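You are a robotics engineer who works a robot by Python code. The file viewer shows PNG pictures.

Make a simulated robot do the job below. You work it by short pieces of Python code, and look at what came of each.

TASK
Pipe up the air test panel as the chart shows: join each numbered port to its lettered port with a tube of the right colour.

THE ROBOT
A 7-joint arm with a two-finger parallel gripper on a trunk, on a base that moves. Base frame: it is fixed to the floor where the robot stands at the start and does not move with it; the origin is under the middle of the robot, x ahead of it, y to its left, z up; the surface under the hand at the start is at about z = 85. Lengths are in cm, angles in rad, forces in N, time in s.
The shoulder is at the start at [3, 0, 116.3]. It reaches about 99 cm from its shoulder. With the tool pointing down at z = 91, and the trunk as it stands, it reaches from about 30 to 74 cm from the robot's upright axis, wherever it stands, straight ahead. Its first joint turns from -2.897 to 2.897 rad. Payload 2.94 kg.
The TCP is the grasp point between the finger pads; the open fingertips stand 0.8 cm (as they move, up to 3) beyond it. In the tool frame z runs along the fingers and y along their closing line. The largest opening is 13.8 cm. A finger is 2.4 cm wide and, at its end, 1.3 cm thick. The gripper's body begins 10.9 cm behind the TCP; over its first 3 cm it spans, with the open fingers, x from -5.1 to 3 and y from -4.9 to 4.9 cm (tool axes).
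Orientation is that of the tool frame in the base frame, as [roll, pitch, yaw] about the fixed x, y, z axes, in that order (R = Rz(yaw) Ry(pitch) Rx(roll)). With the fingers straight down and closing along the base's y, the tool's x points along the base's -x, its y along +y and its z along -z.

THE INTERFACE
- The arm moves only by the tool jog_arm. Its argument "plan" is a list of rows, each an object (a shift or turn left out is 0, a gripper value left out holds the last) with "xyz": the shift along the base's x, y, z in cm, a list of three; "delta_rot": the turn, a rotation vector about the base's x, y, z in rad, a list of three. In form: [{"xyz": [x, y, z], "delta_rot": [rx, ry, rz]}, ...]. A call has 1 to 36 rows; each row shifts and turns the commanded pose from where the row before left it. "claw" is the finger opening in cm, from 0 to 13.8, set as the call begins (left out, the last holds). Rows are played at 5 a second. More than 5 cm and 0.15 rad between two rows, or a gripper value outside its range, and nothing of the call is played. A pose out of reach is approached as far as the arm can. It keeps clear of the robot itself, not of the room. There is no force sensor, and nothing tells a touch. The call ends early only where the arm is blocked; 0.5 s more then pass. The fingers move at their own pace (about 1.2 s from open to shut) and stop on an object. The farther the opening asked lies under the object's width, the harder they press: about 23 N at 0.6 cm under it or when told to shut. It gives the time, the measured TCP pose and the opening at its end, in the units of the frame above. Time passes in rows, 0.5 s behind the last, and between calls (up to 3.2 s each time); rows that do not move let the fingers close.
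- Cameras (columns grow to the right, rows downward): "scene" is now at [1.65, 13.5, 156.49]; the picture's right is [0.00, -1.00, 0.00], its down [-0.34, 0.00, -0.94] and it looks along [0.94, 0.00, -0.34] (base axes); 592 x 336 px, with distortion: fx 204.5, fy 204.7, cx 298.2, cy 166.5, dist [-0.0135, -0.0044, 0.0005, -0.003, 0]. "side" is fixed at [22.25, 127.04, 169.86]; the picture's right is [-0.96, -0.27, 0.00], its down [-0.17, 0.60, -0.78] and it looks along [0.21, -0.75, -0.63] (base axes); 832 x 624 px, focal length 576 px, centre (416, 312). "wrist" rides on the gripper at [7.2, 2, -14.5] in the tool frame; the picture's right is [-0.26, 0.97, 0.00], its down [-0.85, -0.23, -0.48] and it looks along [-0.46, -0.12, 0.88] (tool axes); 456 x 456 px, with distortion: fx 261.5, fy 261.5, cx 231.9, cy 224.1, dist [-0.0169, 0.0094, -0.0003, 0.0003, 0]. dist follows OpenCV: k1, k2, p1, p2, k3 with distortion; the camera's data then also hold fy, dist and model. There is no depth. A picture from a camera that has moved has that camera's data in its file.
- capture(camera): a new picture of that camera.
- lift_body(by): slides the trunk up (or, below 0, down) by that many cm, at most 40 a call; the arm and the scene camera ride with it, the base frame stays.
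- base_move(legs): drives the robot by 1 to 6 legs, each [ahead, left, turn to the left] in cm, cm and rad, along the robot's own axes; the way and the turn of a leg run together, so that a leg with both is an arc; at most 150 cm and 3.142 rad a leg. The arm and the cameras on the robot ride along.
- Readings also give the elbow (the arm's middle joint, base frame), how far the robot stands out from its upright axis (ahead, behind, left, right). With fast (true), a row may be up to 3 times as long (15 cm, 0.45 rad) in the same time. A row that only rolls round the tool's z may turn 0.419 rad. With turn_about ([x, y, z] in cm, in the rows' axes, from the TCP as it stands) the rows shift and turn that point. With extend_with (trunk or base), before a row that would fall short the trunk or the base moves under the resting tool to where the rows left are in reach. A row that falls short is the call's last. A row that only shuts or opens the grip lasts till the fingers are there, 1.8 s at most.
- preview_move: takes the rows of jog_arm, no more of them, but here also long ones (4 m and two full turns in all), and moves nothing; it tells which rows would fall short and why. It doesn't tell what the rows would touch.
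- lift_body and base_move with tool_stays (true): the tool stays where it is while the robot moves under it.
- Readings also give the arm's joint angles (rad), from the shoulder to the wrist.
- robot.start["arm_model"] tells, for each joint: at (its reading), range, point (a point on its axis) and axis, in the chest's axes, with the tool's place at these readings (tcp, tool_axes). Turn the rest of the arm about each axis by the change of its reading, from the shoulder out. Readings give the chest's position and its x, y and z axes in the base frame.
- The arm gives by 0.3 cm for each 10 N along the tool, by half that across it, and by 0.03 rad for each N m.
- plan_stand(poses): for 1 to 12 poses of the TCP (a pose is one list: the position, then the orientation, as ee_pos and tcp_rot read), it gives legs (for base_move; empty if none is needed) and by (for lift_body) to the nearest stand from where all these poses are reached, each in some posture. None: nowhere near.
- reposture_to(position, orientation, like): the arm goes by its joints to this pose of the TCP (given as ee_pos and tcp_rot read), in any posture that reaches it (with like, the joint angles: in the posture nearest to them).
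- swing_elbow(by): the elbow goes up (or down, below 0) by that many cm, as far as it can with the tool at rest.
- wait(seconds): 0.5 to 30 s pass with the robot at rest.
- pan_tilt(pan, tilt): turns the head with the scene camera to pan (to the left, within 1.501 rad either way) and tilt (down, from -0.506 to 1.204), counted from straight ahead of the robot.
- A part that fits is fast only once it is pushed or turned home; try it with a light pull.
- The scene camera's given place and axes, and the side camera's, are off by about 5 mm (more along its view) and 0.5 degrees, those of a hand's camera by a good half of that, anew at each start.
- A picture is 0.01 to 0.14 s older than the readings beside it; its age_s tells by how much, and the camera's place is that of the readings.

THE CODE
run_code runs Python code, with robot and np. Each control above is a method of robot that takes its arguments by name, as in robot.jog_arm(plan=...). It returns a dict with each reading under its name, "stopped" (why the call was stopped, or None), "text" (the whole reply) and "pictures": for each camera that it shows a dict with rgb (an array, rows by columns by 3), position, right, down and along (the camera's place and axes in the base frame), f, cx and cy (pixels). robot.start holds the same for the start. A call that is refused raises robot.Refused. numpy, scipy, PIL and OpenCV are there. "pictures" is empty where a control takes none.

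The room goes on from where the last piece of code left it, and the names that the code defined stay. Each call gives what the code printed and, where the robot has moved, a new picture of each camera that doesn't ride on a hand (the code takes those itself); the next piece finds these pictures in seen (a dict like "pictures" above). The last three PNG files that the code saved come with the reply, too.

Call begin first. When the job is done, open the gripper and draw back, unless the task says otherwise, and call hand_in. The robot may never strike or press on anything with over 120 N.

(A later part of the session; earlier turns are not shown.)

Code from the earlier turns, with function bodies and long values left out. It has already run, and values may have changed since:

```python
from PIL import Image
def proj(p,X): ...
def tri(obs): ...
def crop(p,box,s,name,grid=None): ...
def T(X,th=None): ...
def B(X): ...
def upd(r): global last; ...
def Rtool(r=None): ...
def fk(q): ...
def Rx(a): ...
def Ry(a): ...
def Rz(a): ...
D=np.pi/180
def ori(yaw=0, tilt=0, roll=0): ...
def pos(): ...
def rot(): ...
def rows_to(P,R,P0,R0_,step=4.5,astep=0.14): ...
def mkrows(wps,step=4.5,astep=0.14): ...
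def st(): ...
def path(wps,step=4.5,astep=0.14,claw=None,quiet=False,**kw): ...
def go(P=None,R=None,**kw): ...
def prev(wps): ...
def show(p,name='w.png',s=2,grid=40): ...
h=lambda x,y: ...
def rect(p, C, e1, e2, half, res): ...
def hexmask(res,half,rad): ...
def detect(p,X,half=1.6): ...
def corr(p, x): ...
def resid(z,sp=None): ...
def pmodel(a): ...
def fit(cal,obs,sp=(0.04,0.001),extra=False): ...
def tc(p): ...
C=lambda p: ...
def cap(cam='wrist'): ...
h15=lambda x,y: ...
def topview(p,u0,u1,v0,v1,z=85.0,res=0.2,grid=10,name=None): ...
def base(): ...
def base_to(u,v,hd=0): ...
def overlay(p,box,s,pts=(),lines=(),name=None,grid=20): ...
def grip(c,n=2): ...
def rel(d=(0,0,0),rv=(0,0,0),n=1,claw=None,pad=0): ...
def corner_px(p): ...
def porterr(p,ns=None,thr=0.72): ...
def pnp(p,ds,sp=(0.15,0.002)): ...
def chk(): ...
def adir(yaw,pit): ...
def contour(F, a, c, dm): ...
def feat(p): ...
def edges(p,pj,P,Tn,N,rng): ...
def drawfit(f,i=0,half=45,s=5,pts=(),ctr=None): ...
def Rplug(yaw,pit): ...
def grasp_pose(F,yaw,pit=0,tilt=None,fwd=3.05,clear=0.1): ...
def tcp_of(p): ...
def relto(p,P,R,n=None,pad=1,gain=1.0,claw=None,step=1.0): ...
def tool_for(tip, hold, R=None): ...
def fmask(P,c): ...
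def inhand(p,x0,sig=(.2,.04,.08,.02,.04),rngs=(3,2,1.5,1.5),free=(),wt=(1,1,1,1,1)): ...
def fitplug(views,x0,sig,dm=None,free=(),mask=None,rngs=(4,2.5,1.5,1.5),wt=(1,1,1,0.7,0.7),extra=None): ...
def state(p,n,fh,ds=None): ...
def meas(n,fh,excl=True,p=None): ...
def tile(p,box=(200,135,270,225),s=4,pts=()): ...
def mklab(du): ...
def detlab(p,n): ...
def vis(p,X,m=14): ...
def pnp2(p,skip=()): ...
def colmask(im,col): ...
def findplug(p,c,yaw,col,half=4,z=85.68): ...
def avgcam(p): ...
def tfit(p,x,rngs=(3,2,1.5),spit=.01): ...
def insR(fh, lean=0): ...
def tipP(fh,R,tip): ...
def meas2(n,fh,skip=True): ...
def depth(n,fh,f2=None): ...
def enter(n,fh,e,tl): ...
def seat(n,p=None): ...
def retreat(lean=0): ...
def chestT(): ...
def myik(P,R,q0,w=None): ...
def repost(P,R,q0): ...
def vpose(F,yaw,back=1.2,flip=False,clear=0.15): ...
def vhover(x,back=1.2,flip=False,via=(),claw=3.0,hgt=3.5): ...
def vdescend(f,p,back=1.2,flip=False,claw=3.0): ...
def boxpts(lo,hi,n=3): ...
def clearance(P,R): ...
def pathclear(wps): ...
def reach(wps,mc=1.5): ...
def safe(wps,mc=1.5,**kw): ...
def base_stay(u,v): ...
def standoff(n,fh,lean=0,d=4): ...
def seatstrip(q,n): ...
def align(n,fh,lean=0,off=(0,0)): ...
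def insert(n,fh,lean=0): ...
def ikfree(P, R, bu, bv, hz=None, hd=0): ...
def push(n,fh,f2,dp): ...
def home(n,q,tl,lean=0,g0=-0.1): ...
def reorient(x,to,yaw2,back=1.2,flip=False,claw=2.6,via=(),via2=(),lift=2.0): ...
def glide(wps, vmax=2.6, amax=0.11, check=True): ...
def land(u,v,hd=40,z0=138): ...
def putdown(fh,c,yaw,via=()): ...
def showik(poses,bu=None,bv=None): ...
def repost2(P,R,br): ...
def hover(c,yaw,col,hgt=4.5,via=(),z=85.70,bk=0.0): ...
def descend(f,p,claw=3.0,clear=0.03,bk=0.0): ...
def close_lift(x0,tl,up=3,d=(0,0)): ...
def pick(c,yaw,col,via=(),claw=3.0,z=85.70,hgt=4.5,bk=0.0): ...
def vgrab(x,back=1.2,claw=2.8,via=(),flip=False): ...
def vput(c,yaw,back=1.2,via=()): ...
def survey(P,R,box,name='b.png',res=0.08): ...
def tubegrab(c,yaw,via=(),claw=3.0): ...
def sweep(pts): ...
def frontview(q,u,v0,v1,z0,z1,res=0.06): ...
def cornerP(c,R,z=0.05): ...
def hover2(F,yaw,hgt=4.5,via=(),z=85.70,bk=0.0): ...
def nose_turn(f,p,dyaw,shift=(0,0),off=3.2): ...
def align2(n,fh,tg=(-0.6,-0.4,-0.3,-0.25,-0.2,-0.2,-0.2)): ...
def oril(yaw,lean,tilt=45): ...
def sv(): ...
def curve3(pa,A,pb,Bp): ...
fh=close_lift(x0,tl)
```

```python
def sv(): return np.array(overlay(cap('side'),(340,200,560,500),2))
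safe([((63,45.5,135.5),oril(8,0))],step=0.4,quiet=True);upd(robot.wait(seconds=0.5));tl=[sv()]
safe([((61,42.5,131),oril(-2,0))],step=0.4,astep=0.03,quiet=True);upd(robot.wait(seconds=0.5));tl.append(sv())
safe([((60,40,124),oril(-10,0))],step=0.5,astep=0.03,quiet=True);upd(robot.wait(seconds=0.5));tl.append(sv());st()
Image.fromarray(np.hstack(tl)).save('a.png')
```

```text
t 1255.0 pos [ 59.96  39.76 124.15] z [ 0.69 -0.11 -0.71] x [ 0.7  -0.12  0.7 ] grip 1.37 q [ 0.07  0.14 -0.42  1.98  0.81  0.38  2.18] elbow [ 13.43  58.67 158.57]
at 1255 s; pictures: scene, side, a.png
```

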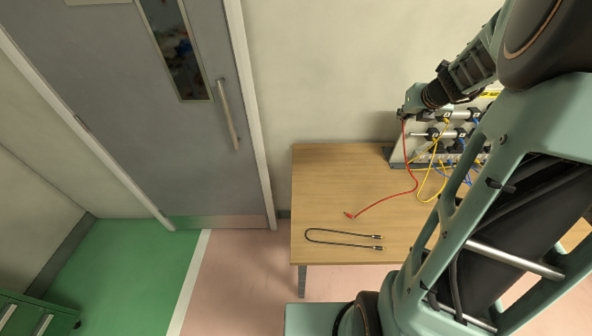

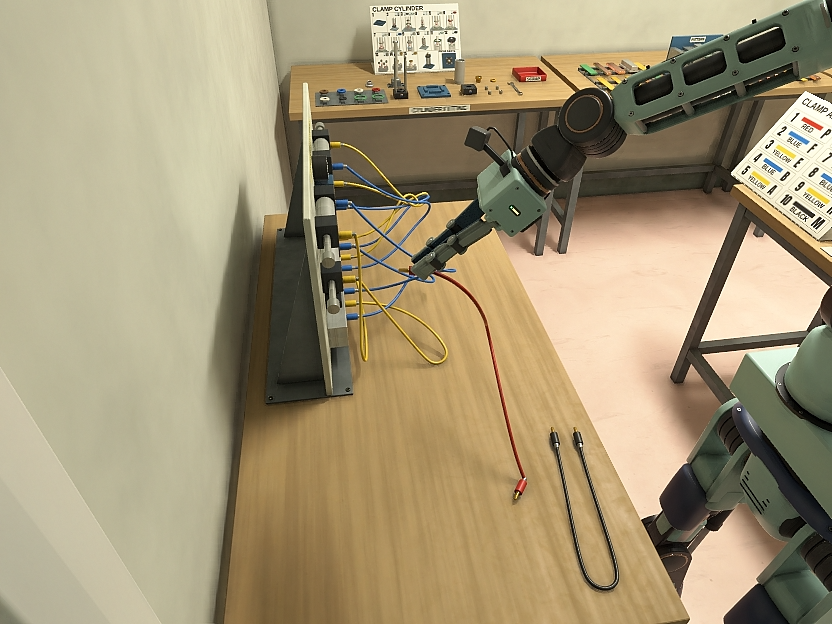

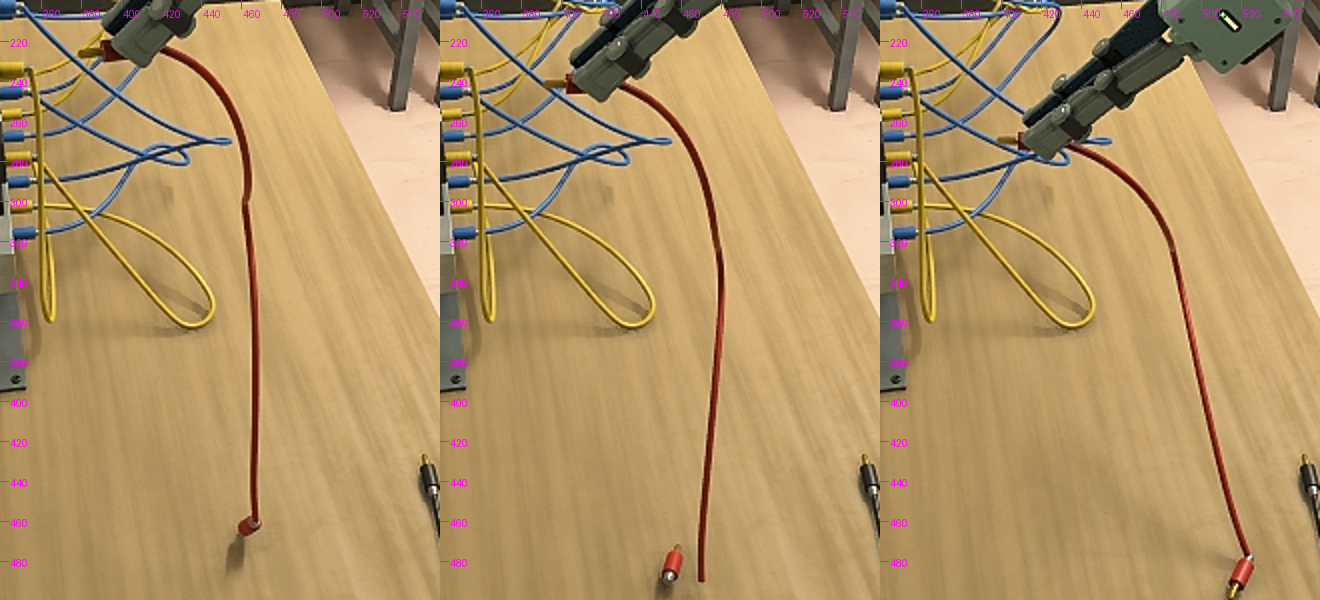

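```python
upd(robot.wait(seconds=1));tl=[sv()]
safe([((60,34,115),oril(-12,0))],step=0.7,astep=0.03,quiet=True);upd(robot.wait(seconds=0.5));tl.append(sv())
safe([((60,24,108),oril(-5,3))],step=0.8,astep=0.03,quiet=True);upd(robot.wait(seconds=0.5));tl.append(sv());st()
Image.fromarray(np.hstack(tl)).save('a.png');show(cap(),'w.png',1.5)
```

```text
t 1264.5 pos [ 60.12  24.08 108.06] z [ 0.71 -0.1  -0.7 ] x [ 0.7  -0.02  0.71] grip 1.37 q [ 0.56  0.62 -0.25  1.82  1.59  0.54  1.1 ] elbow [ 24.9   47.24 151.  ]
at 1265 s; pictures: scene, side, a.png, w.png
```

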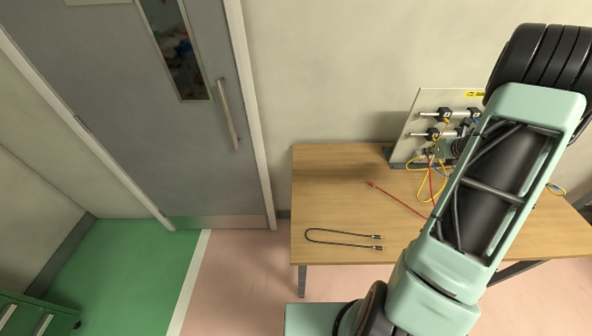

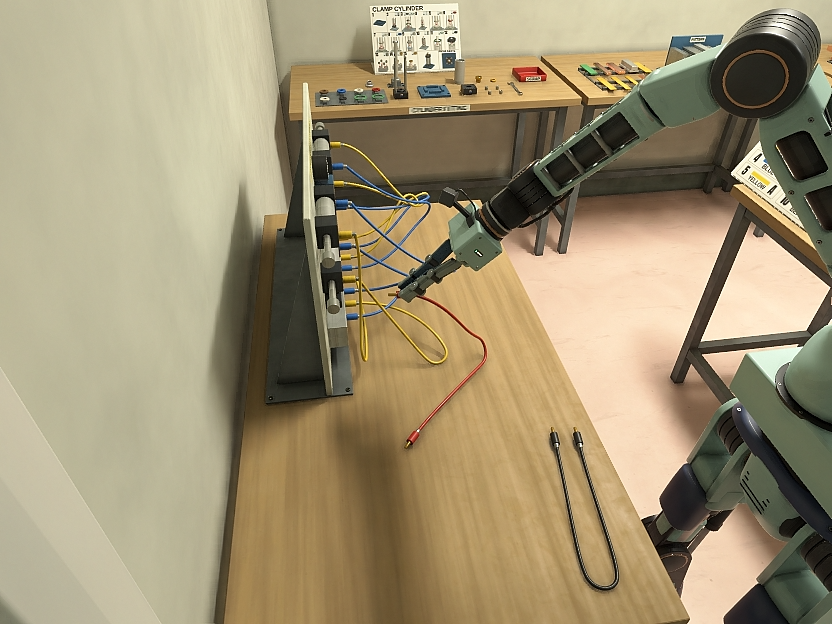

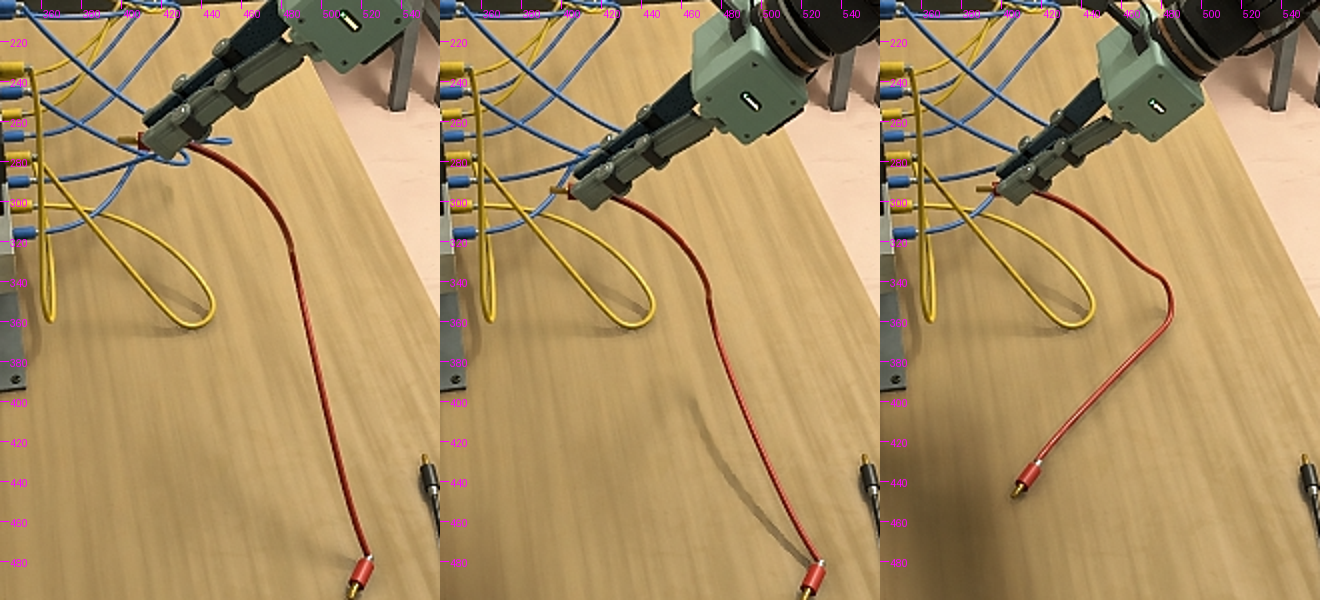

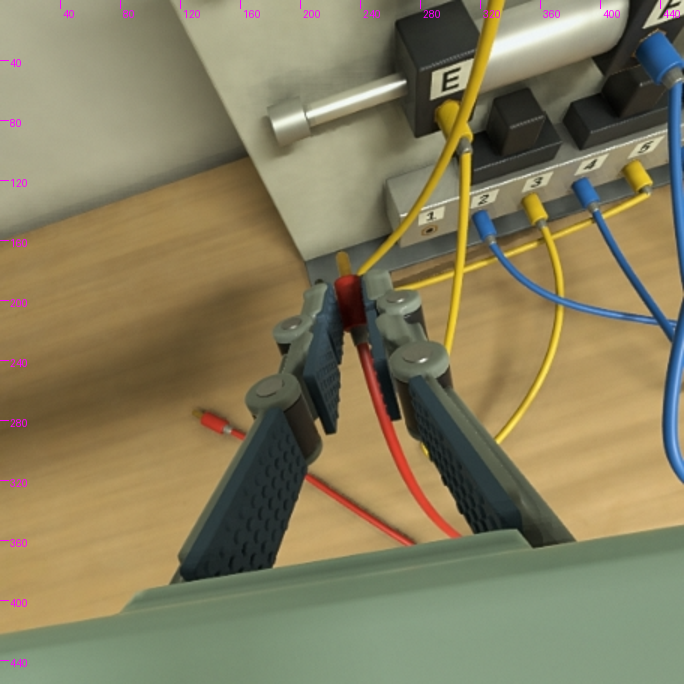

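```python
base_stay(2,50)
Rl=insR(fh,3);P,R=standoff('1',fh,3,5)
safe([((59,16.5,105),Rl),((60,15,97),Rl),(P+[0,-0.5,0.5],R)],step=1.0,astep=0.05,quiet=True);st()
upd(robot.wait(seconds=0.5));p=cap();show(p,'w.png',2);print(pnp2(p,('1',))[1:])
```

```text
base [ 2.77 49.66 -0.  ] None
t 1267.9 pos [ 59.99  23.7  108.06] z [ 0.7  -0.1  -0.71] x [ 0.71 -0.03  0.7 ] grip 1.37 q [ 0.42  0.48 -0.19  2.05  1.89  0.4   0.88] elbow [ 22.74  41.25 153.52]
t 1272.6 pos [62.79 14.98 94.  ] z [ 0.71 -0.04 -0.7 ] x [0.7  0.04 0.71] grip 1.37 q [ 0.58  0.95 -0.18  1.7   1.94  0.6   0.69] elbow [ 31.06  31.85 141.53]
(['L1', 'L2', 'L3', 'L4'], np.float64(0.036993456351300955))
at 1273 s; pictures: scene, side, w.png
```

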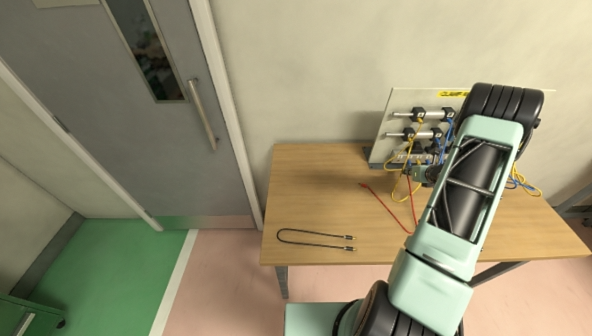

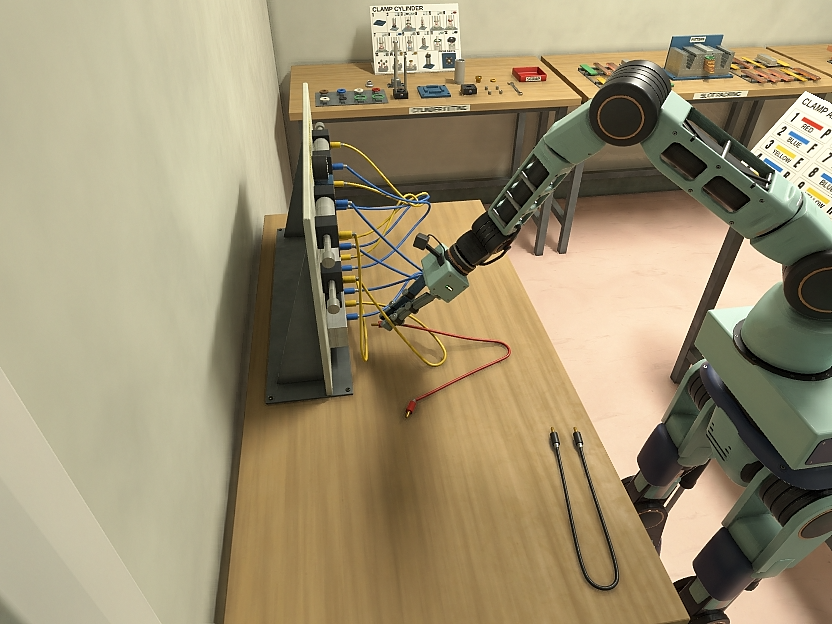

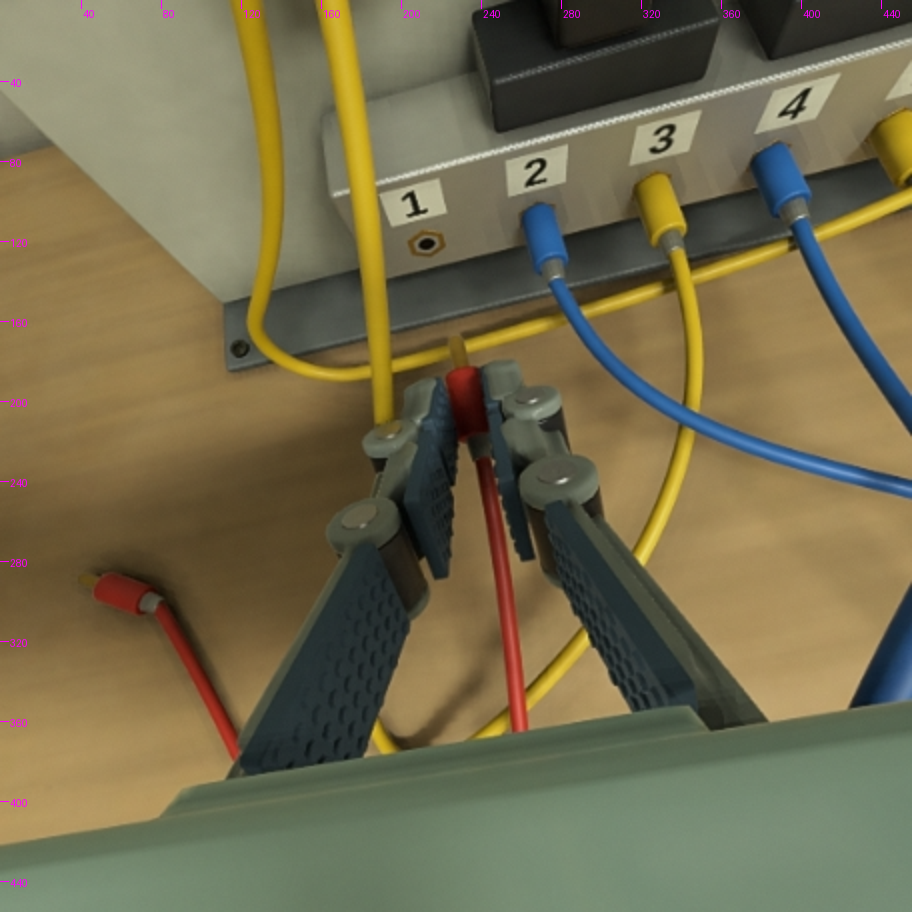

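```python
P,R=standoff('1',fh,-8,5);P2,_=standoff('1',fh,-8,2.0)
safe([(P+[0,-1,0.3],R),(P2+[0,-0.9,0.2],R),(P2,R)],step=0.7,astep=0.04,quiet=True,mc=0.5)
upd(robot.wait(seconds=0.5));p=cap();show(p,'w.png',2);print(pnp2(p,('1',))[1:])
```

```text
(['L1', 'L2', 'L3'], np.float64(0.03803427684275722))
at 1277 s; pictures: scene, side, w.png
```

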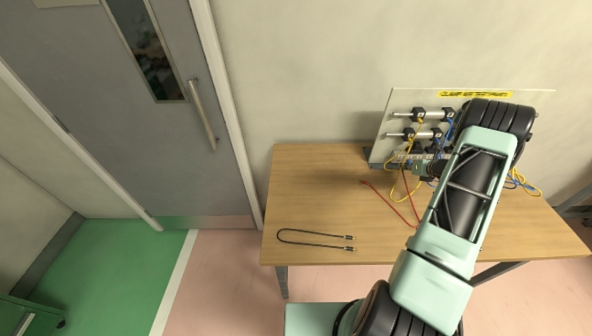

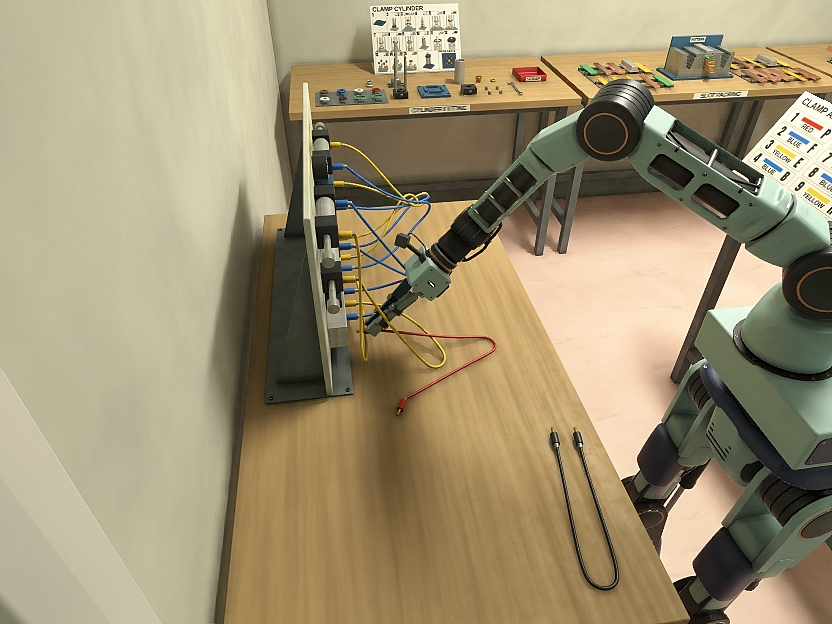

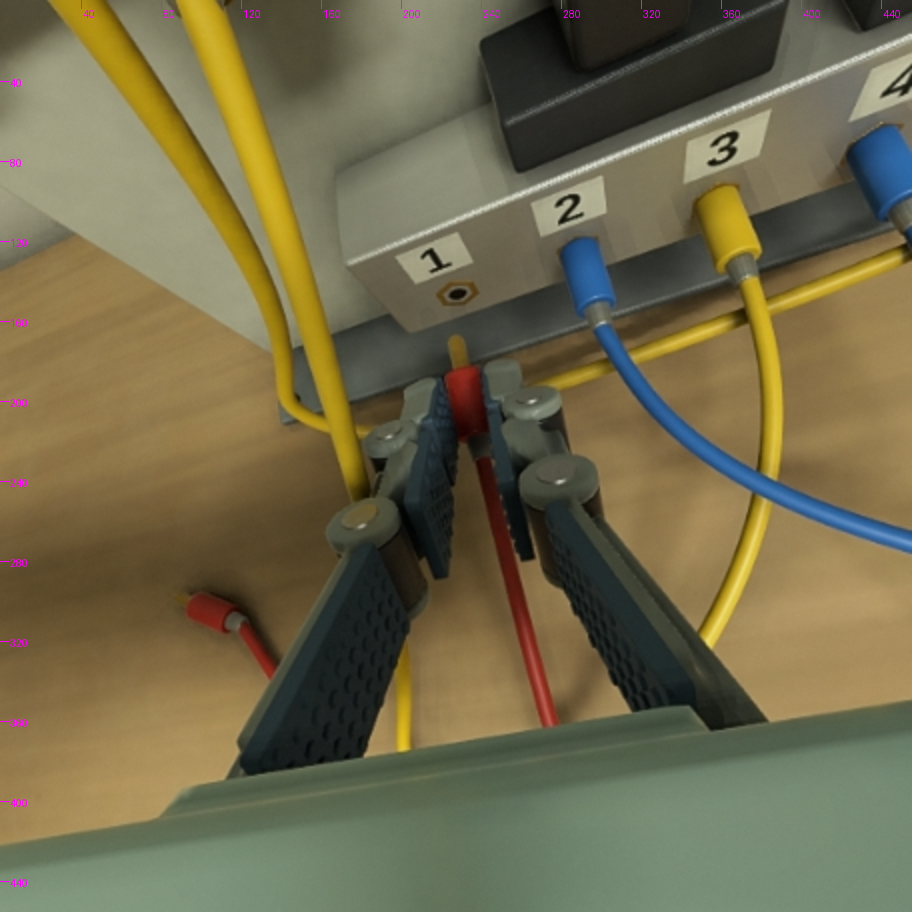

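```python
insert('1',fh,-8)
show(cap(),'w.png',1.5)
```

```text
held [ 3.16 -0.03 -2.28] [0.59 0.24] 26.0
held [ 3.18 -0.02 -2.28] [1.34 0.15] 29.0
[-2.01 -0.14 -0.01] [-1.32 -0.01 -0.04] [-0.59  0.05 -0.03] [-0.37  0.04 -0.01] [ 0.2 -0.1] 3 0.03
enter: depth 0.41 [ 0.45  0.05 -0.08] [-0.  -0.3] [-0.04  0.   -0.01] [0.21 0.27]
 push depth 0.80 lag 0.06 [ 0.84  0.04 -0.08] slip -0.05
 push depth 0.92 lag 0.36 [ 0.99  0.02 -0.09] slip -0.07
 push depth 1.10 lag 0.62 [ 1.13  0.01 -0.09] slip -0.02
 push depth 1.54 lag 0.52 [ 1.53 -0.   -0.04] slip 0.00
 seat 0.041 34.0
 home 0.036 lag 0.79 1.4
 home 0.022 lag 0.97 1.4
 SEAT 1 0.038 32.0
at 1290 s; pictures: scene, side, a.png, w.png
```

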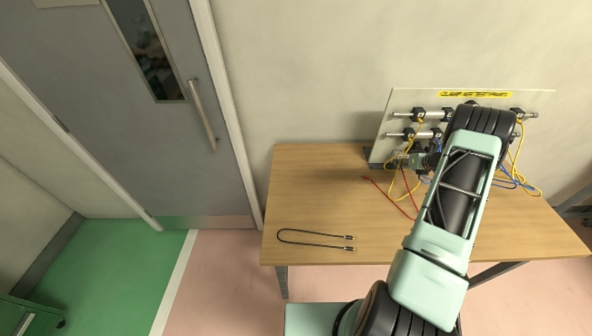

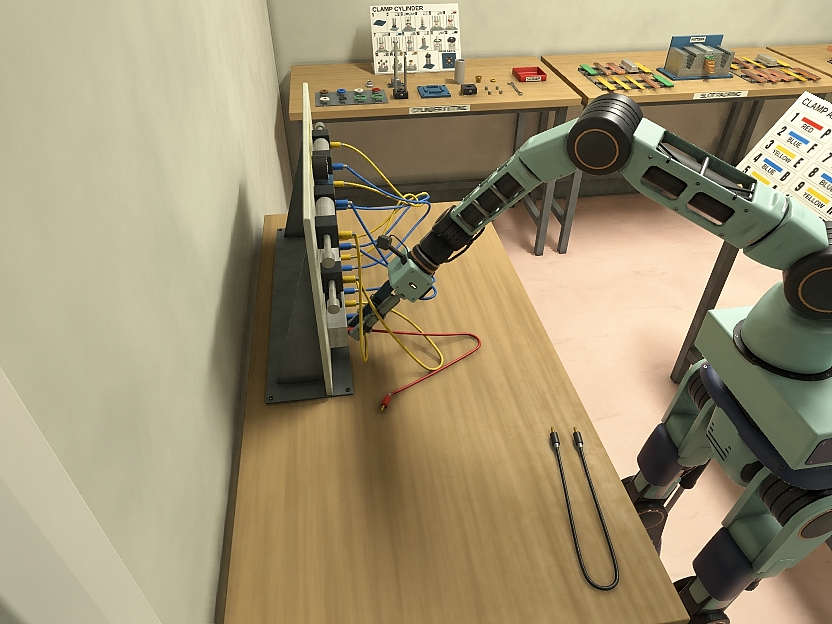

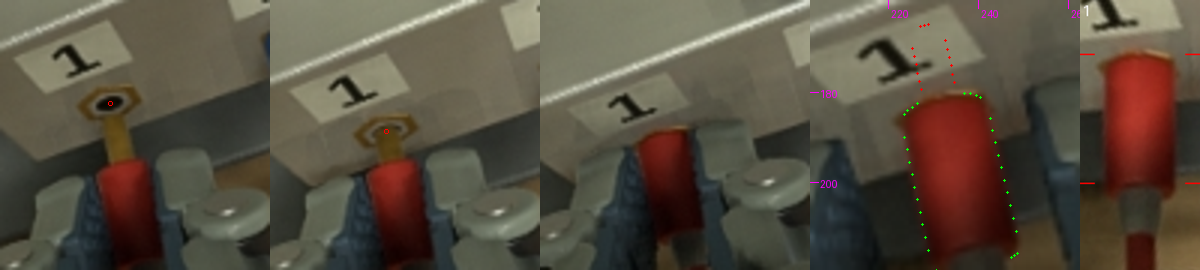

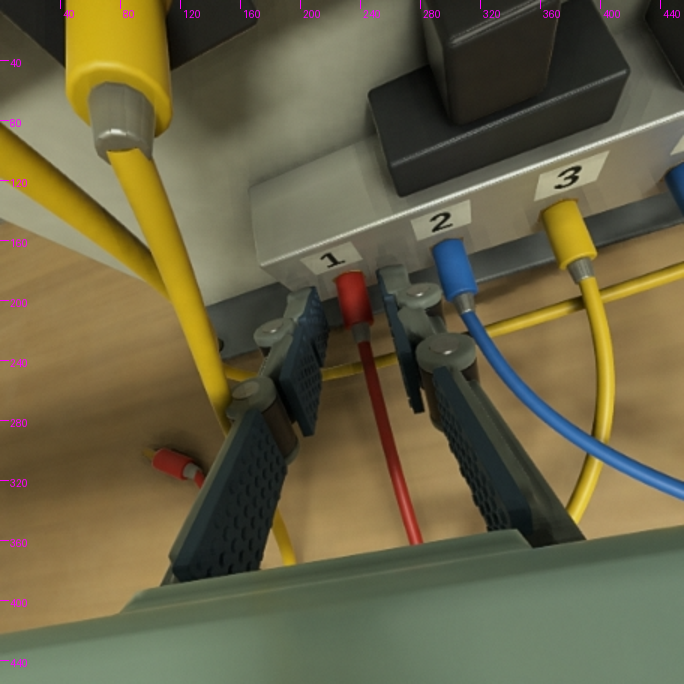

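```python
rel((-2.5,0,2.5),n=3);rel((-5,0,5),n=4)
safe([((58,17,109),rot())],step=1.5,quiet=True);upd(robot.wait(seconds=0.5));tl=[sv()]
safe([((59,26,110),ori(35,45,180))],step=2,astep=0.1,quiet=True);upd(robot.wait(seconds=1));st();tl.append(sv());Image.fromarray(np.hstack(tl)).save('a.png')
p=avgcam(cap());topview(p,50,76,15,42,z=85.68,res=0.04,grid=5,name='b.png')
```

```text
err 0.44 0.002 t 1293.8 pos [ 58.33  16.75 109.14] z [ 0.7   0.09 -0.7 ] x [ 0.71 -0.1   0.7 ] grip 2.75 q [ 0.6   0.6  -0.27  1.8   1.39  0.76  1.32] elbow [ 23.81  35.49 151.22]
t 1297.2 pos [ 58.72  26.05 109.96] z [ 0.58  0.41 -0.7 ] x [0.58 0.4  0.71] grip 2.75 q [ 0.59  0.63 -0.2   1.71  1.14  1.02  1.03] elbow [ 24.84  35.82 150.57]
at 1297 s; pictures: scene, side, a.png, b.png
```

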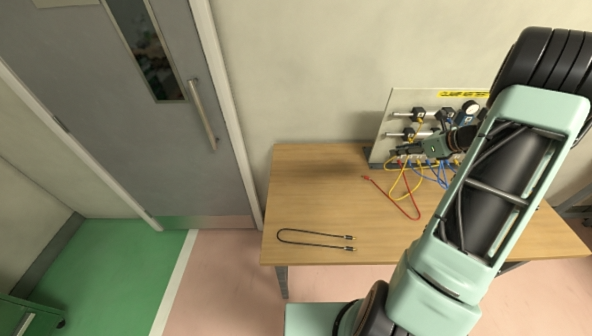

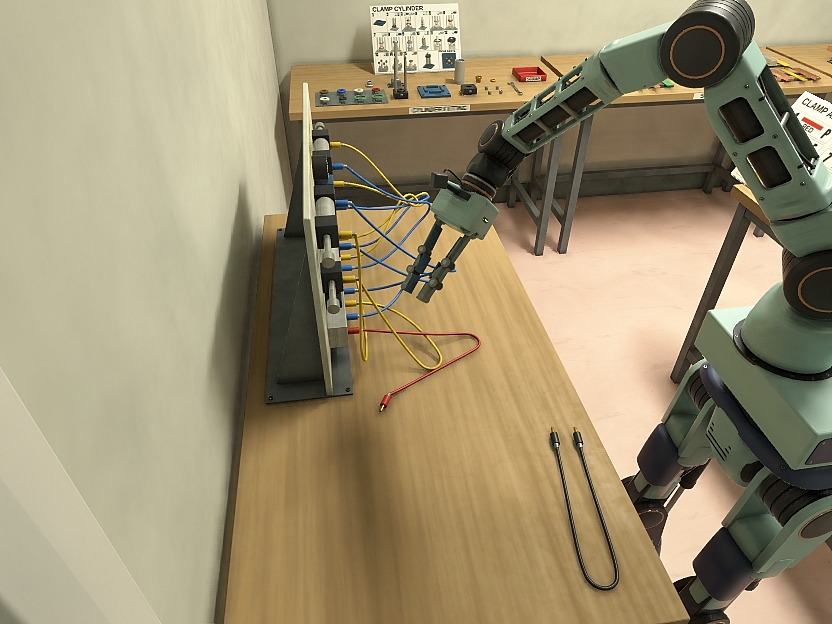

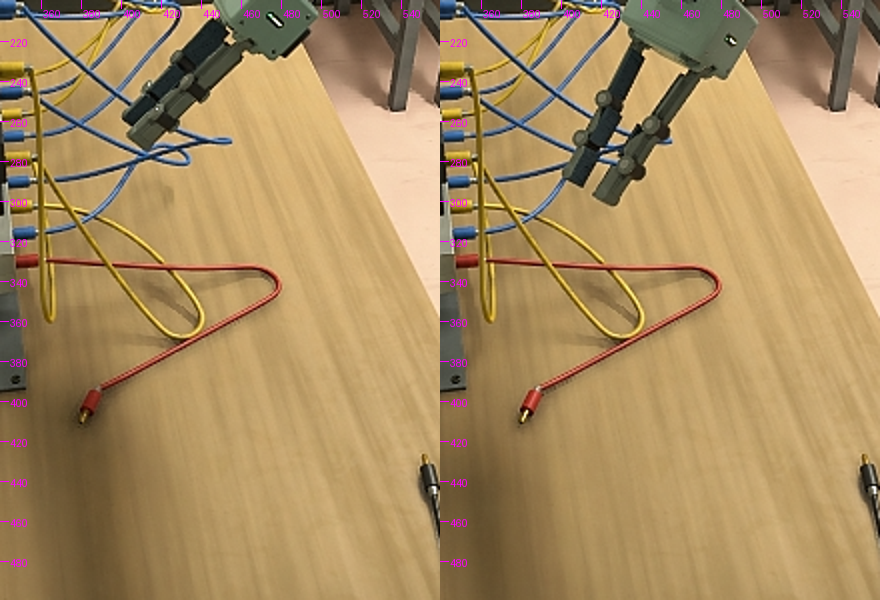

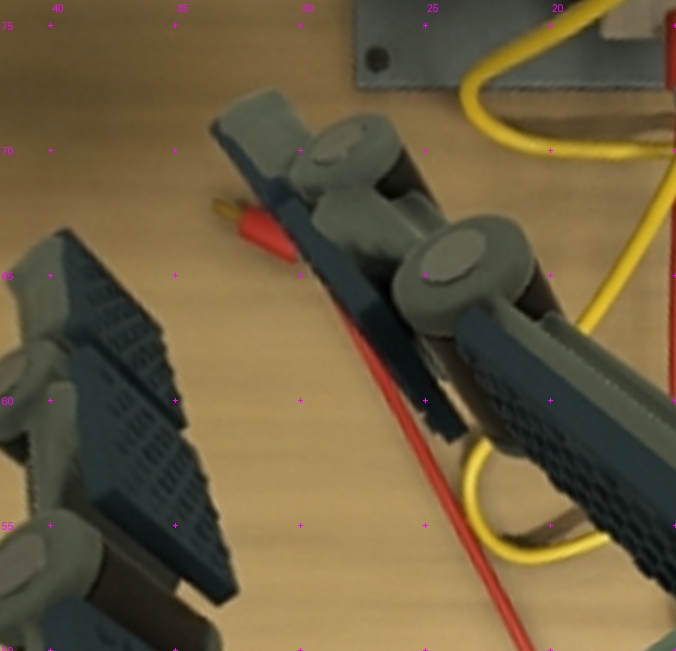

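```python
F=np.array([67.2,32.2,85.7])
for fl in (False,True):
    P,R=vpose(F,62*D,1.2,fl);print(fl,clearance(P,R),P,R[:,0]);showik([(P,R),vpose(np.array([61,37,85.7]),25*D,1.2,fl)])
```

```text
False 1.0652252603610064 [66.64 31.14 88.12] [0.47 0.88 0.  ]
[67. 31. 88.] [ 0.3   1.15  0.    1.1  -0.    0.89  1.76] [ 3.14 -0.89 -1.38] 0.0
[60. 36. 88.] [0.24 0.97 0.   1.52 0.   0.66 2.47] [-3.14 -0.66 -0.67] 0.0
True 1.0652252603610046 [66.64 31.14 88.12] [-0.47 -0.88  0.  ]
[67. 31. 88.] [ 0.3   1.15  0.    1.1   0.    0.89 -1.38] [-3.14 -0.89  1.76] 0.0
[60. 36. 88.] [ 0.24  0.97  0.    1.52  0.    0.66 -0.67] [-3.14 -0.66  2.47] 0.0
at 1297 s; pictures: none, as the robot has not moved
```

```python
reach.__defaults__=(0.8,)
grip(5.5,1)
reorient(np.array([67.2,32.2,85.7,62*D,0]),(63,34.5),12,via=[((62,33,106),ori(62,15,180)),((65,32,98),ori(62,0,180))])
reach.__defaults__=(1.5,)
st()
```

```text
err 0.78 0.006 t 1300.6 pos [67.   30.58 91.22] z [ 0.   -0.01 -1.  ] x [ 0.47  0.88 -0.  ] grip 5.48 q [ 0.09  1.16 -0.41  1.08  0.45  0.99  1.53] elbow [ 39.22  45.33 135.16]
[67.34 32.   85.7 ] 62.85059600432348 26.0
[ 0.02 -0.02  0.31]
grip 1.41 1.41
t 1310.9 pos [63.05 34.56 92.02] z [ 0.  0. -1.] x [0.98 0.2  0.  ] grip 3.2 q [-0.1   1.07 -0.59  1.35  0.67  0.92  2.27] elbow [ 38.26  51.05 138.21]
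at 1311 s; pictures: scene, side, reo.png
```

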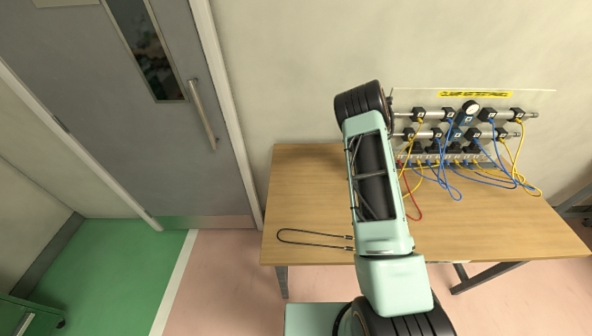

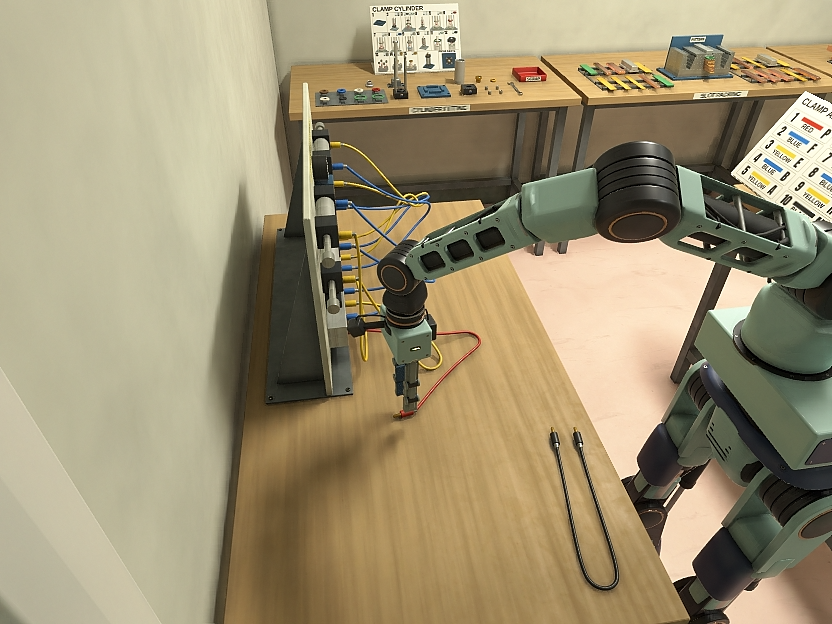

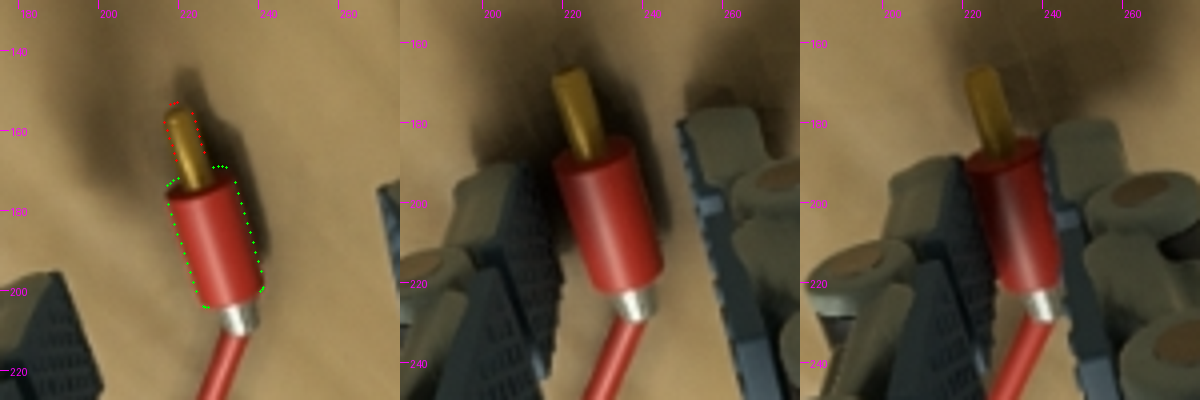

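```python
f,p=hover2((64.2,34.75),12,via=[((61,34,98),ori(15,20,180)),((60,34,97),ori(14,45,180))])
```

```text
t 1313.7 pos [61.25 33.96 92.6 ] z [ 0.69  0.15 -0.71] x [0.69 0.15 0.71] grip 5.47 q [0.53 0.85 0.04 2.02 2.2  0.58 0.28] elbow [ 30.78  35.16 144.58]
plug [64.21 34.55 85.7 ] 12.5 28.0
at 1314 s; pictures: scene, side, a.png
```

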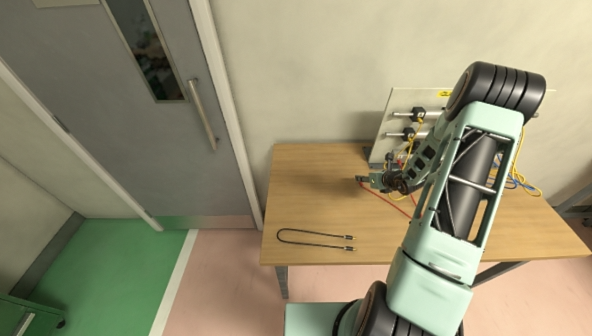

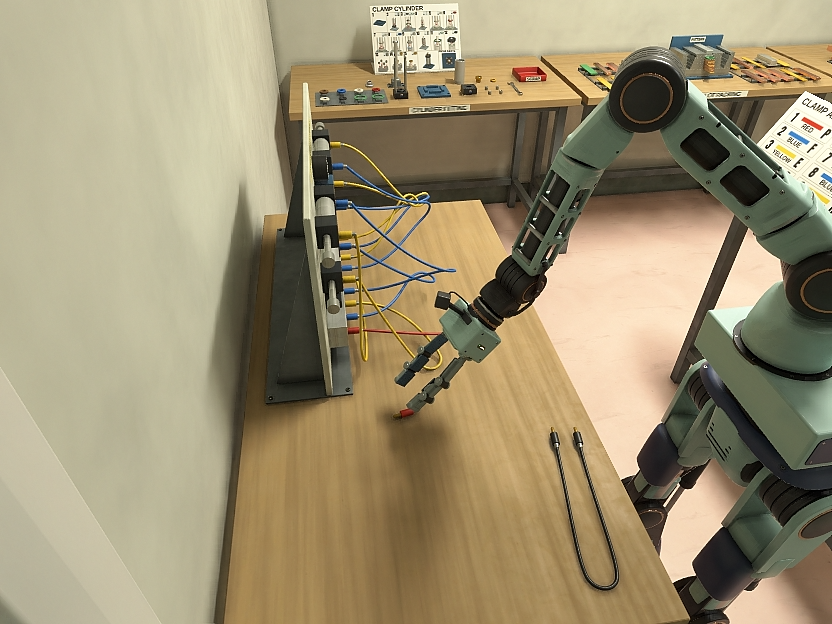

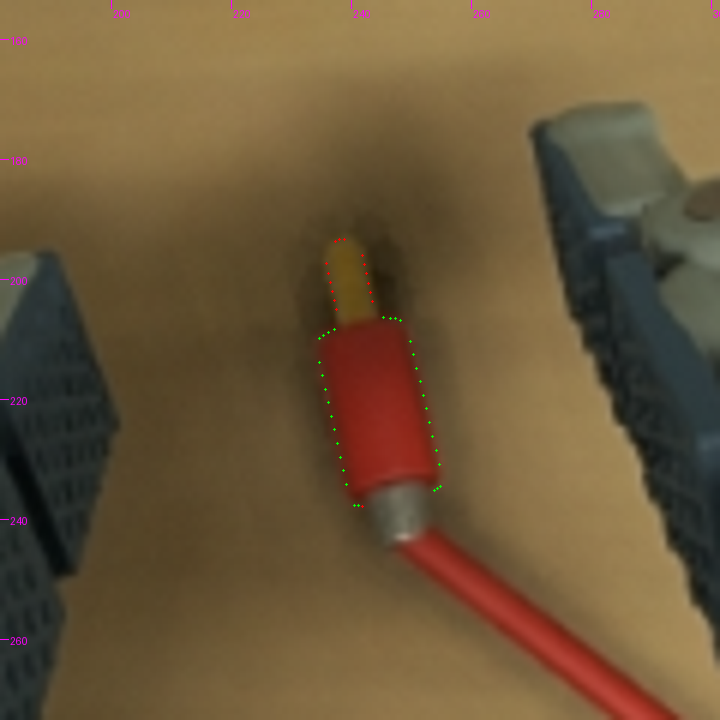

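```python
x0,tl=descend(f,p); fh=close_lift(x0,tl,d=(-1.5,0))
safe([((53,30,100),ori(15,45,180)),((50,21,112),ori(12,45,180))],step=1.3,astep=0.06,quiet=True)
base_stay(2,30)
upd(robot.wait(seconds=0.5));show(cap(),'w.png',1.5)
```

```text
in hand [ 3.11 -0.06 -2.28] yaw -0.1 23.0 z 87.96
grip 1.4 1.4 held [ 3.11 -0.02 -2.28] [ 0.92 -0.65] 28.0
err 0.42 0.005 t 1324.0 pos [ 50.16  20.75 112.29] z [ 0.69  0.15 -0.71] x [0.69 0.15 0.7 ] grip 1.4 q [ 0.78  0.38 -0.15  2.04  1.26  0.79  1.05] elbow [ 16.78  38.05 155.6 ]
base [ 1.7  30.46 -0.  ] None
t 1328.4 pos [ 50.3   21.35 112.24] z [ 0.69  0.15 -0.71] x [0.69 0.15 0.71] grip 1.4 q [0.52 0.12 0.05 2.43 1.71 0.46 0.9 ] elbow [ 11.28  26.84 158.62]
at 1329 s; pictures: scene, side, pick.png, w.png
```

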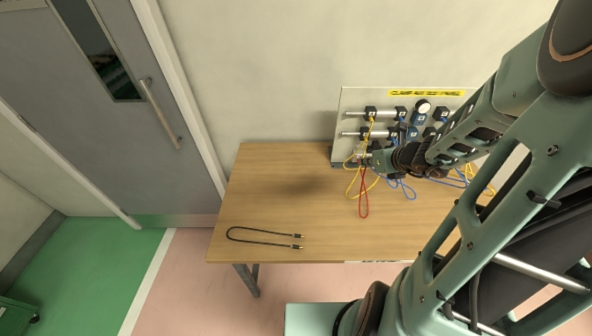

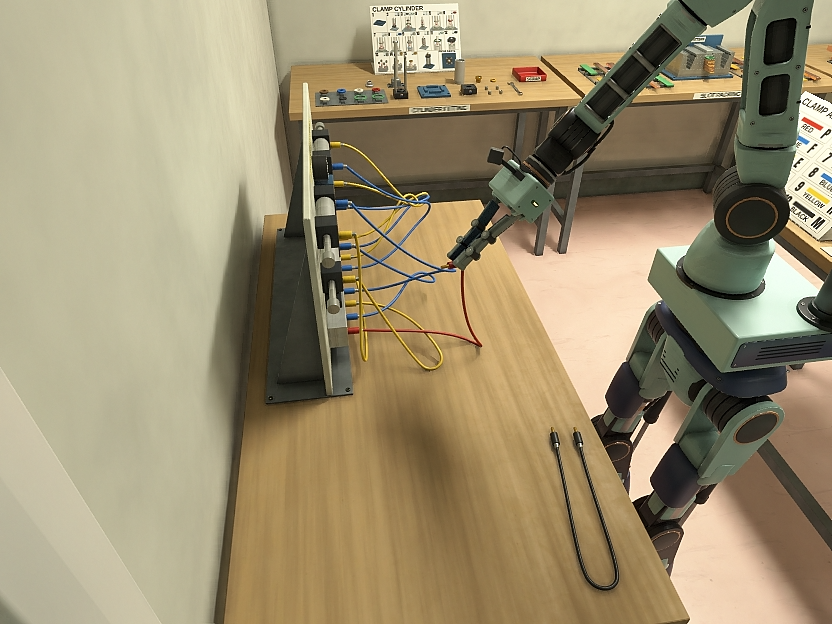

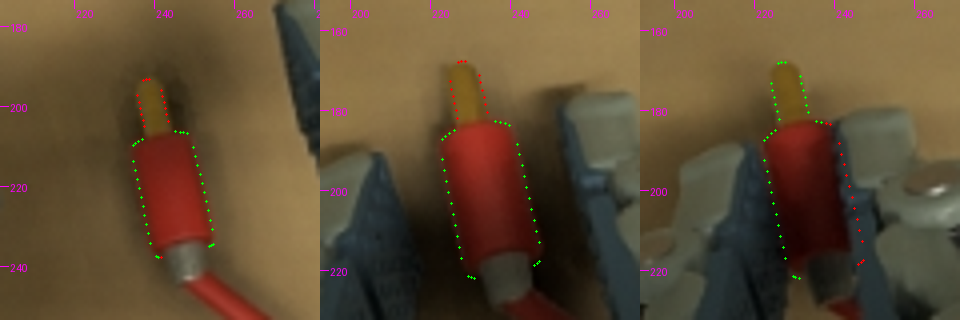

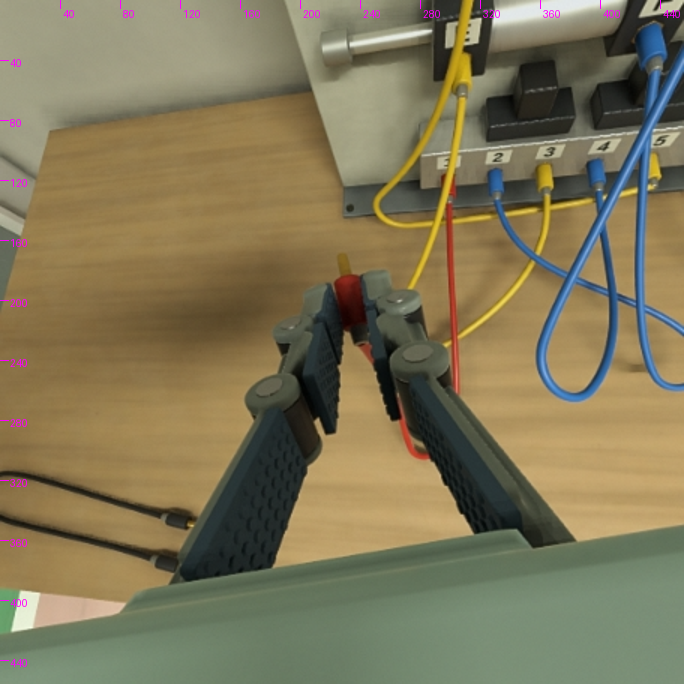

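```python
Rl=insR(fh,-5);P,R=standoff('P',fh,-5,5)
w=[((47,14,113),oril(8,-10)),((47,1,112),oril(3,-10)),((55,-4.5,108),Rl),(P,R)]
showik(w)
safe(w,step=1.2,astep=0.06,quiet=True);st()
upd(robot.wait(seconds=0.5));p=cap();show(p,'w.png',2);print(pnp2(p,('P',))[1:])
```

```text
[ 47.  14. 113.] [0.76 0.16 0.   2.35 1.37 0.7  1.18] [-1.78 -0.7  -1.96] 0.0
[ 47.   1. 112.] [0.97 0.36 0.   2.08 1.22 0.79 1.24] [-1.92 -0.79 -1.9 ] 0.0
[ 55.  -4. 108.] [0.87 0.58 0.   1.87 1.36 0.63 1.19] [-1.78 -0.63 -1.95] 0.0
[ 63.  -5. 106.] [0.76 0.73 0.   1.63 1.3  0.58 1.36] [-1.84 -0.58 -1.78] 0.0
t 1336.2 pos [ 63.03  -5.26 106.3 ] z [ 0.71  0.06 -0.7 ] x [ 0.7  -0.07  0.71] grip 1.4 q [ 0.67  0.74 -0.14  1.62  1.38  0.65  1.34] elbow [ 25.5   13.4  147.52]
(['L4', 'L6', 'L7', 'LF', 'LG', 'M', 'LP'], np.float64(0.055834149325798325))
at 1337 s; pictures: scene, side, w.png
```

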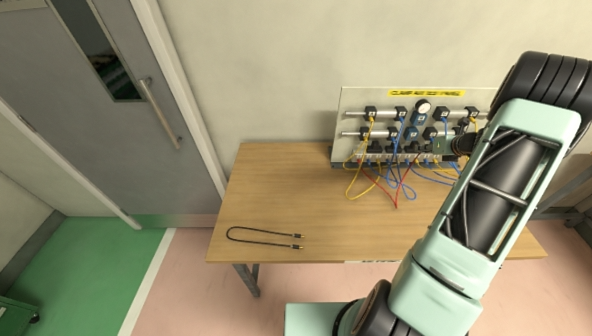

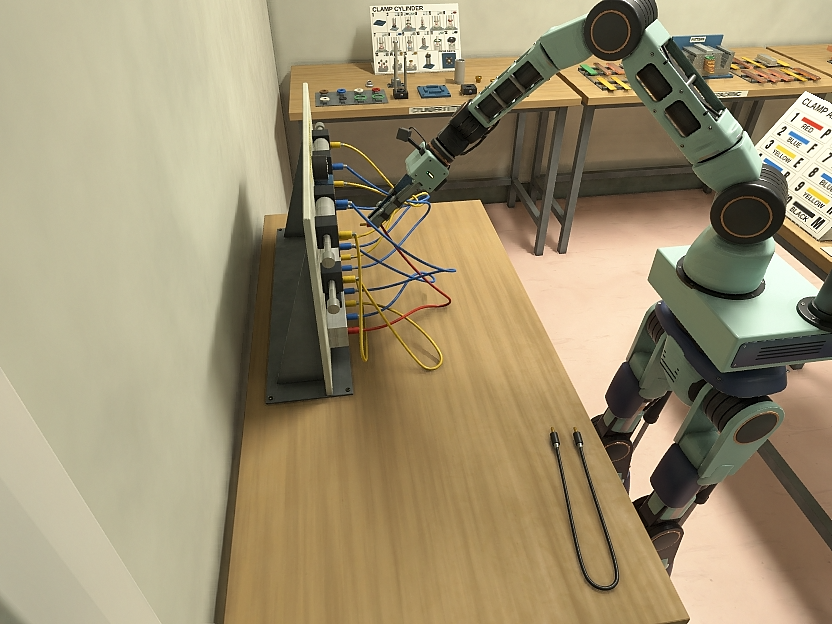

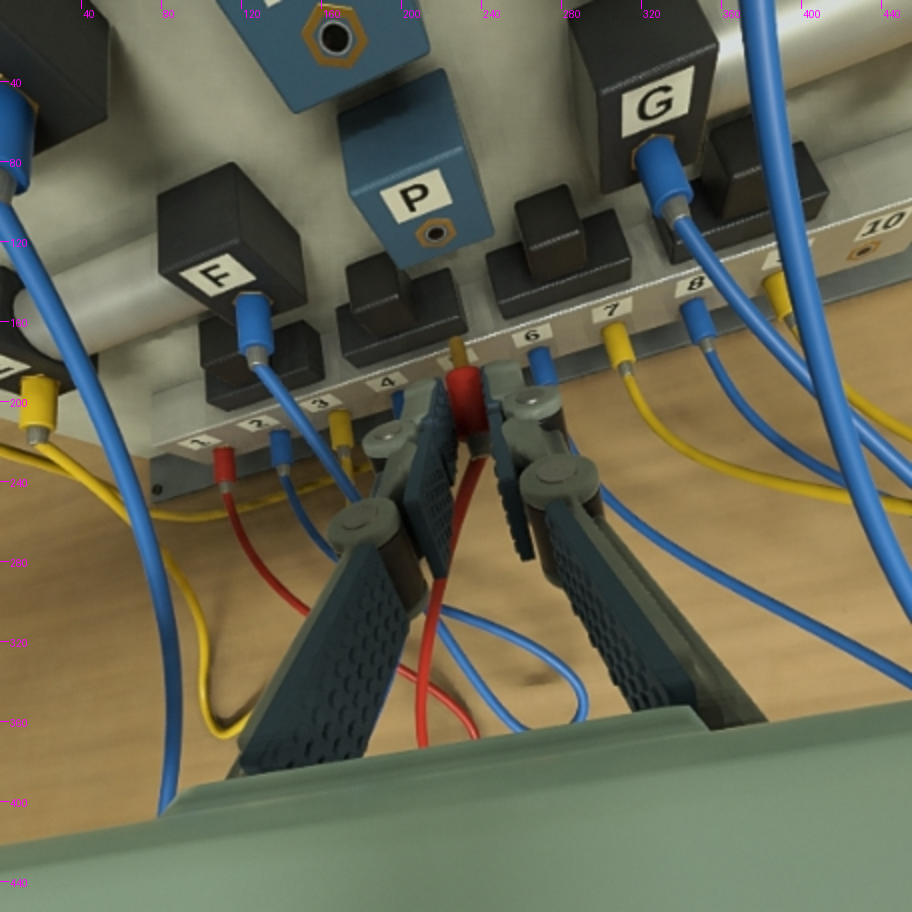

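```python
insert('P',fh,-5)
show(cap(),'w.png',1.5)
```

```text
held [ 3.15 -0.03 -2.28] [ 0.59 -0.44] 28.0
held [ 3.14 -0.01 -2.28] [ 1.52 -0.22] 27.0
[-1.97 -0.07  0.08] [-1.3  -0.06 -0.05] [-0.55  0.1  -0.05] [-0.35  0.03  0.03] [-0.1 -0.1] 5 0.05
enter: depth 0.34 [0.33 0.02 0.09] [-0.  -0.2] [ 0.01 -0.01 -0.01] [-0.57  0.04]
 push depth 0.69 lag 0.08 [0.7  0.01 0.09] slip -0.02
 push depth 0.89 lag 0.31 [0.92 0.02 0.03] slip -0.03
 push depth 1.06 lag 0.58 [ 1.05 -0.01 -0.05] slip 0.01
 push depth 1.51 lag 0.48 [ 1.45 -0.03 -0.03] slip 0.05
 seat -0.002 33.0
 home 0.009 lag 0.79 1.41
 home 0.022 lag 1.05 1.41
 SEAT P 0.022 26.0
at 1350 s; pictures: scene, side, a.png, w.png
```

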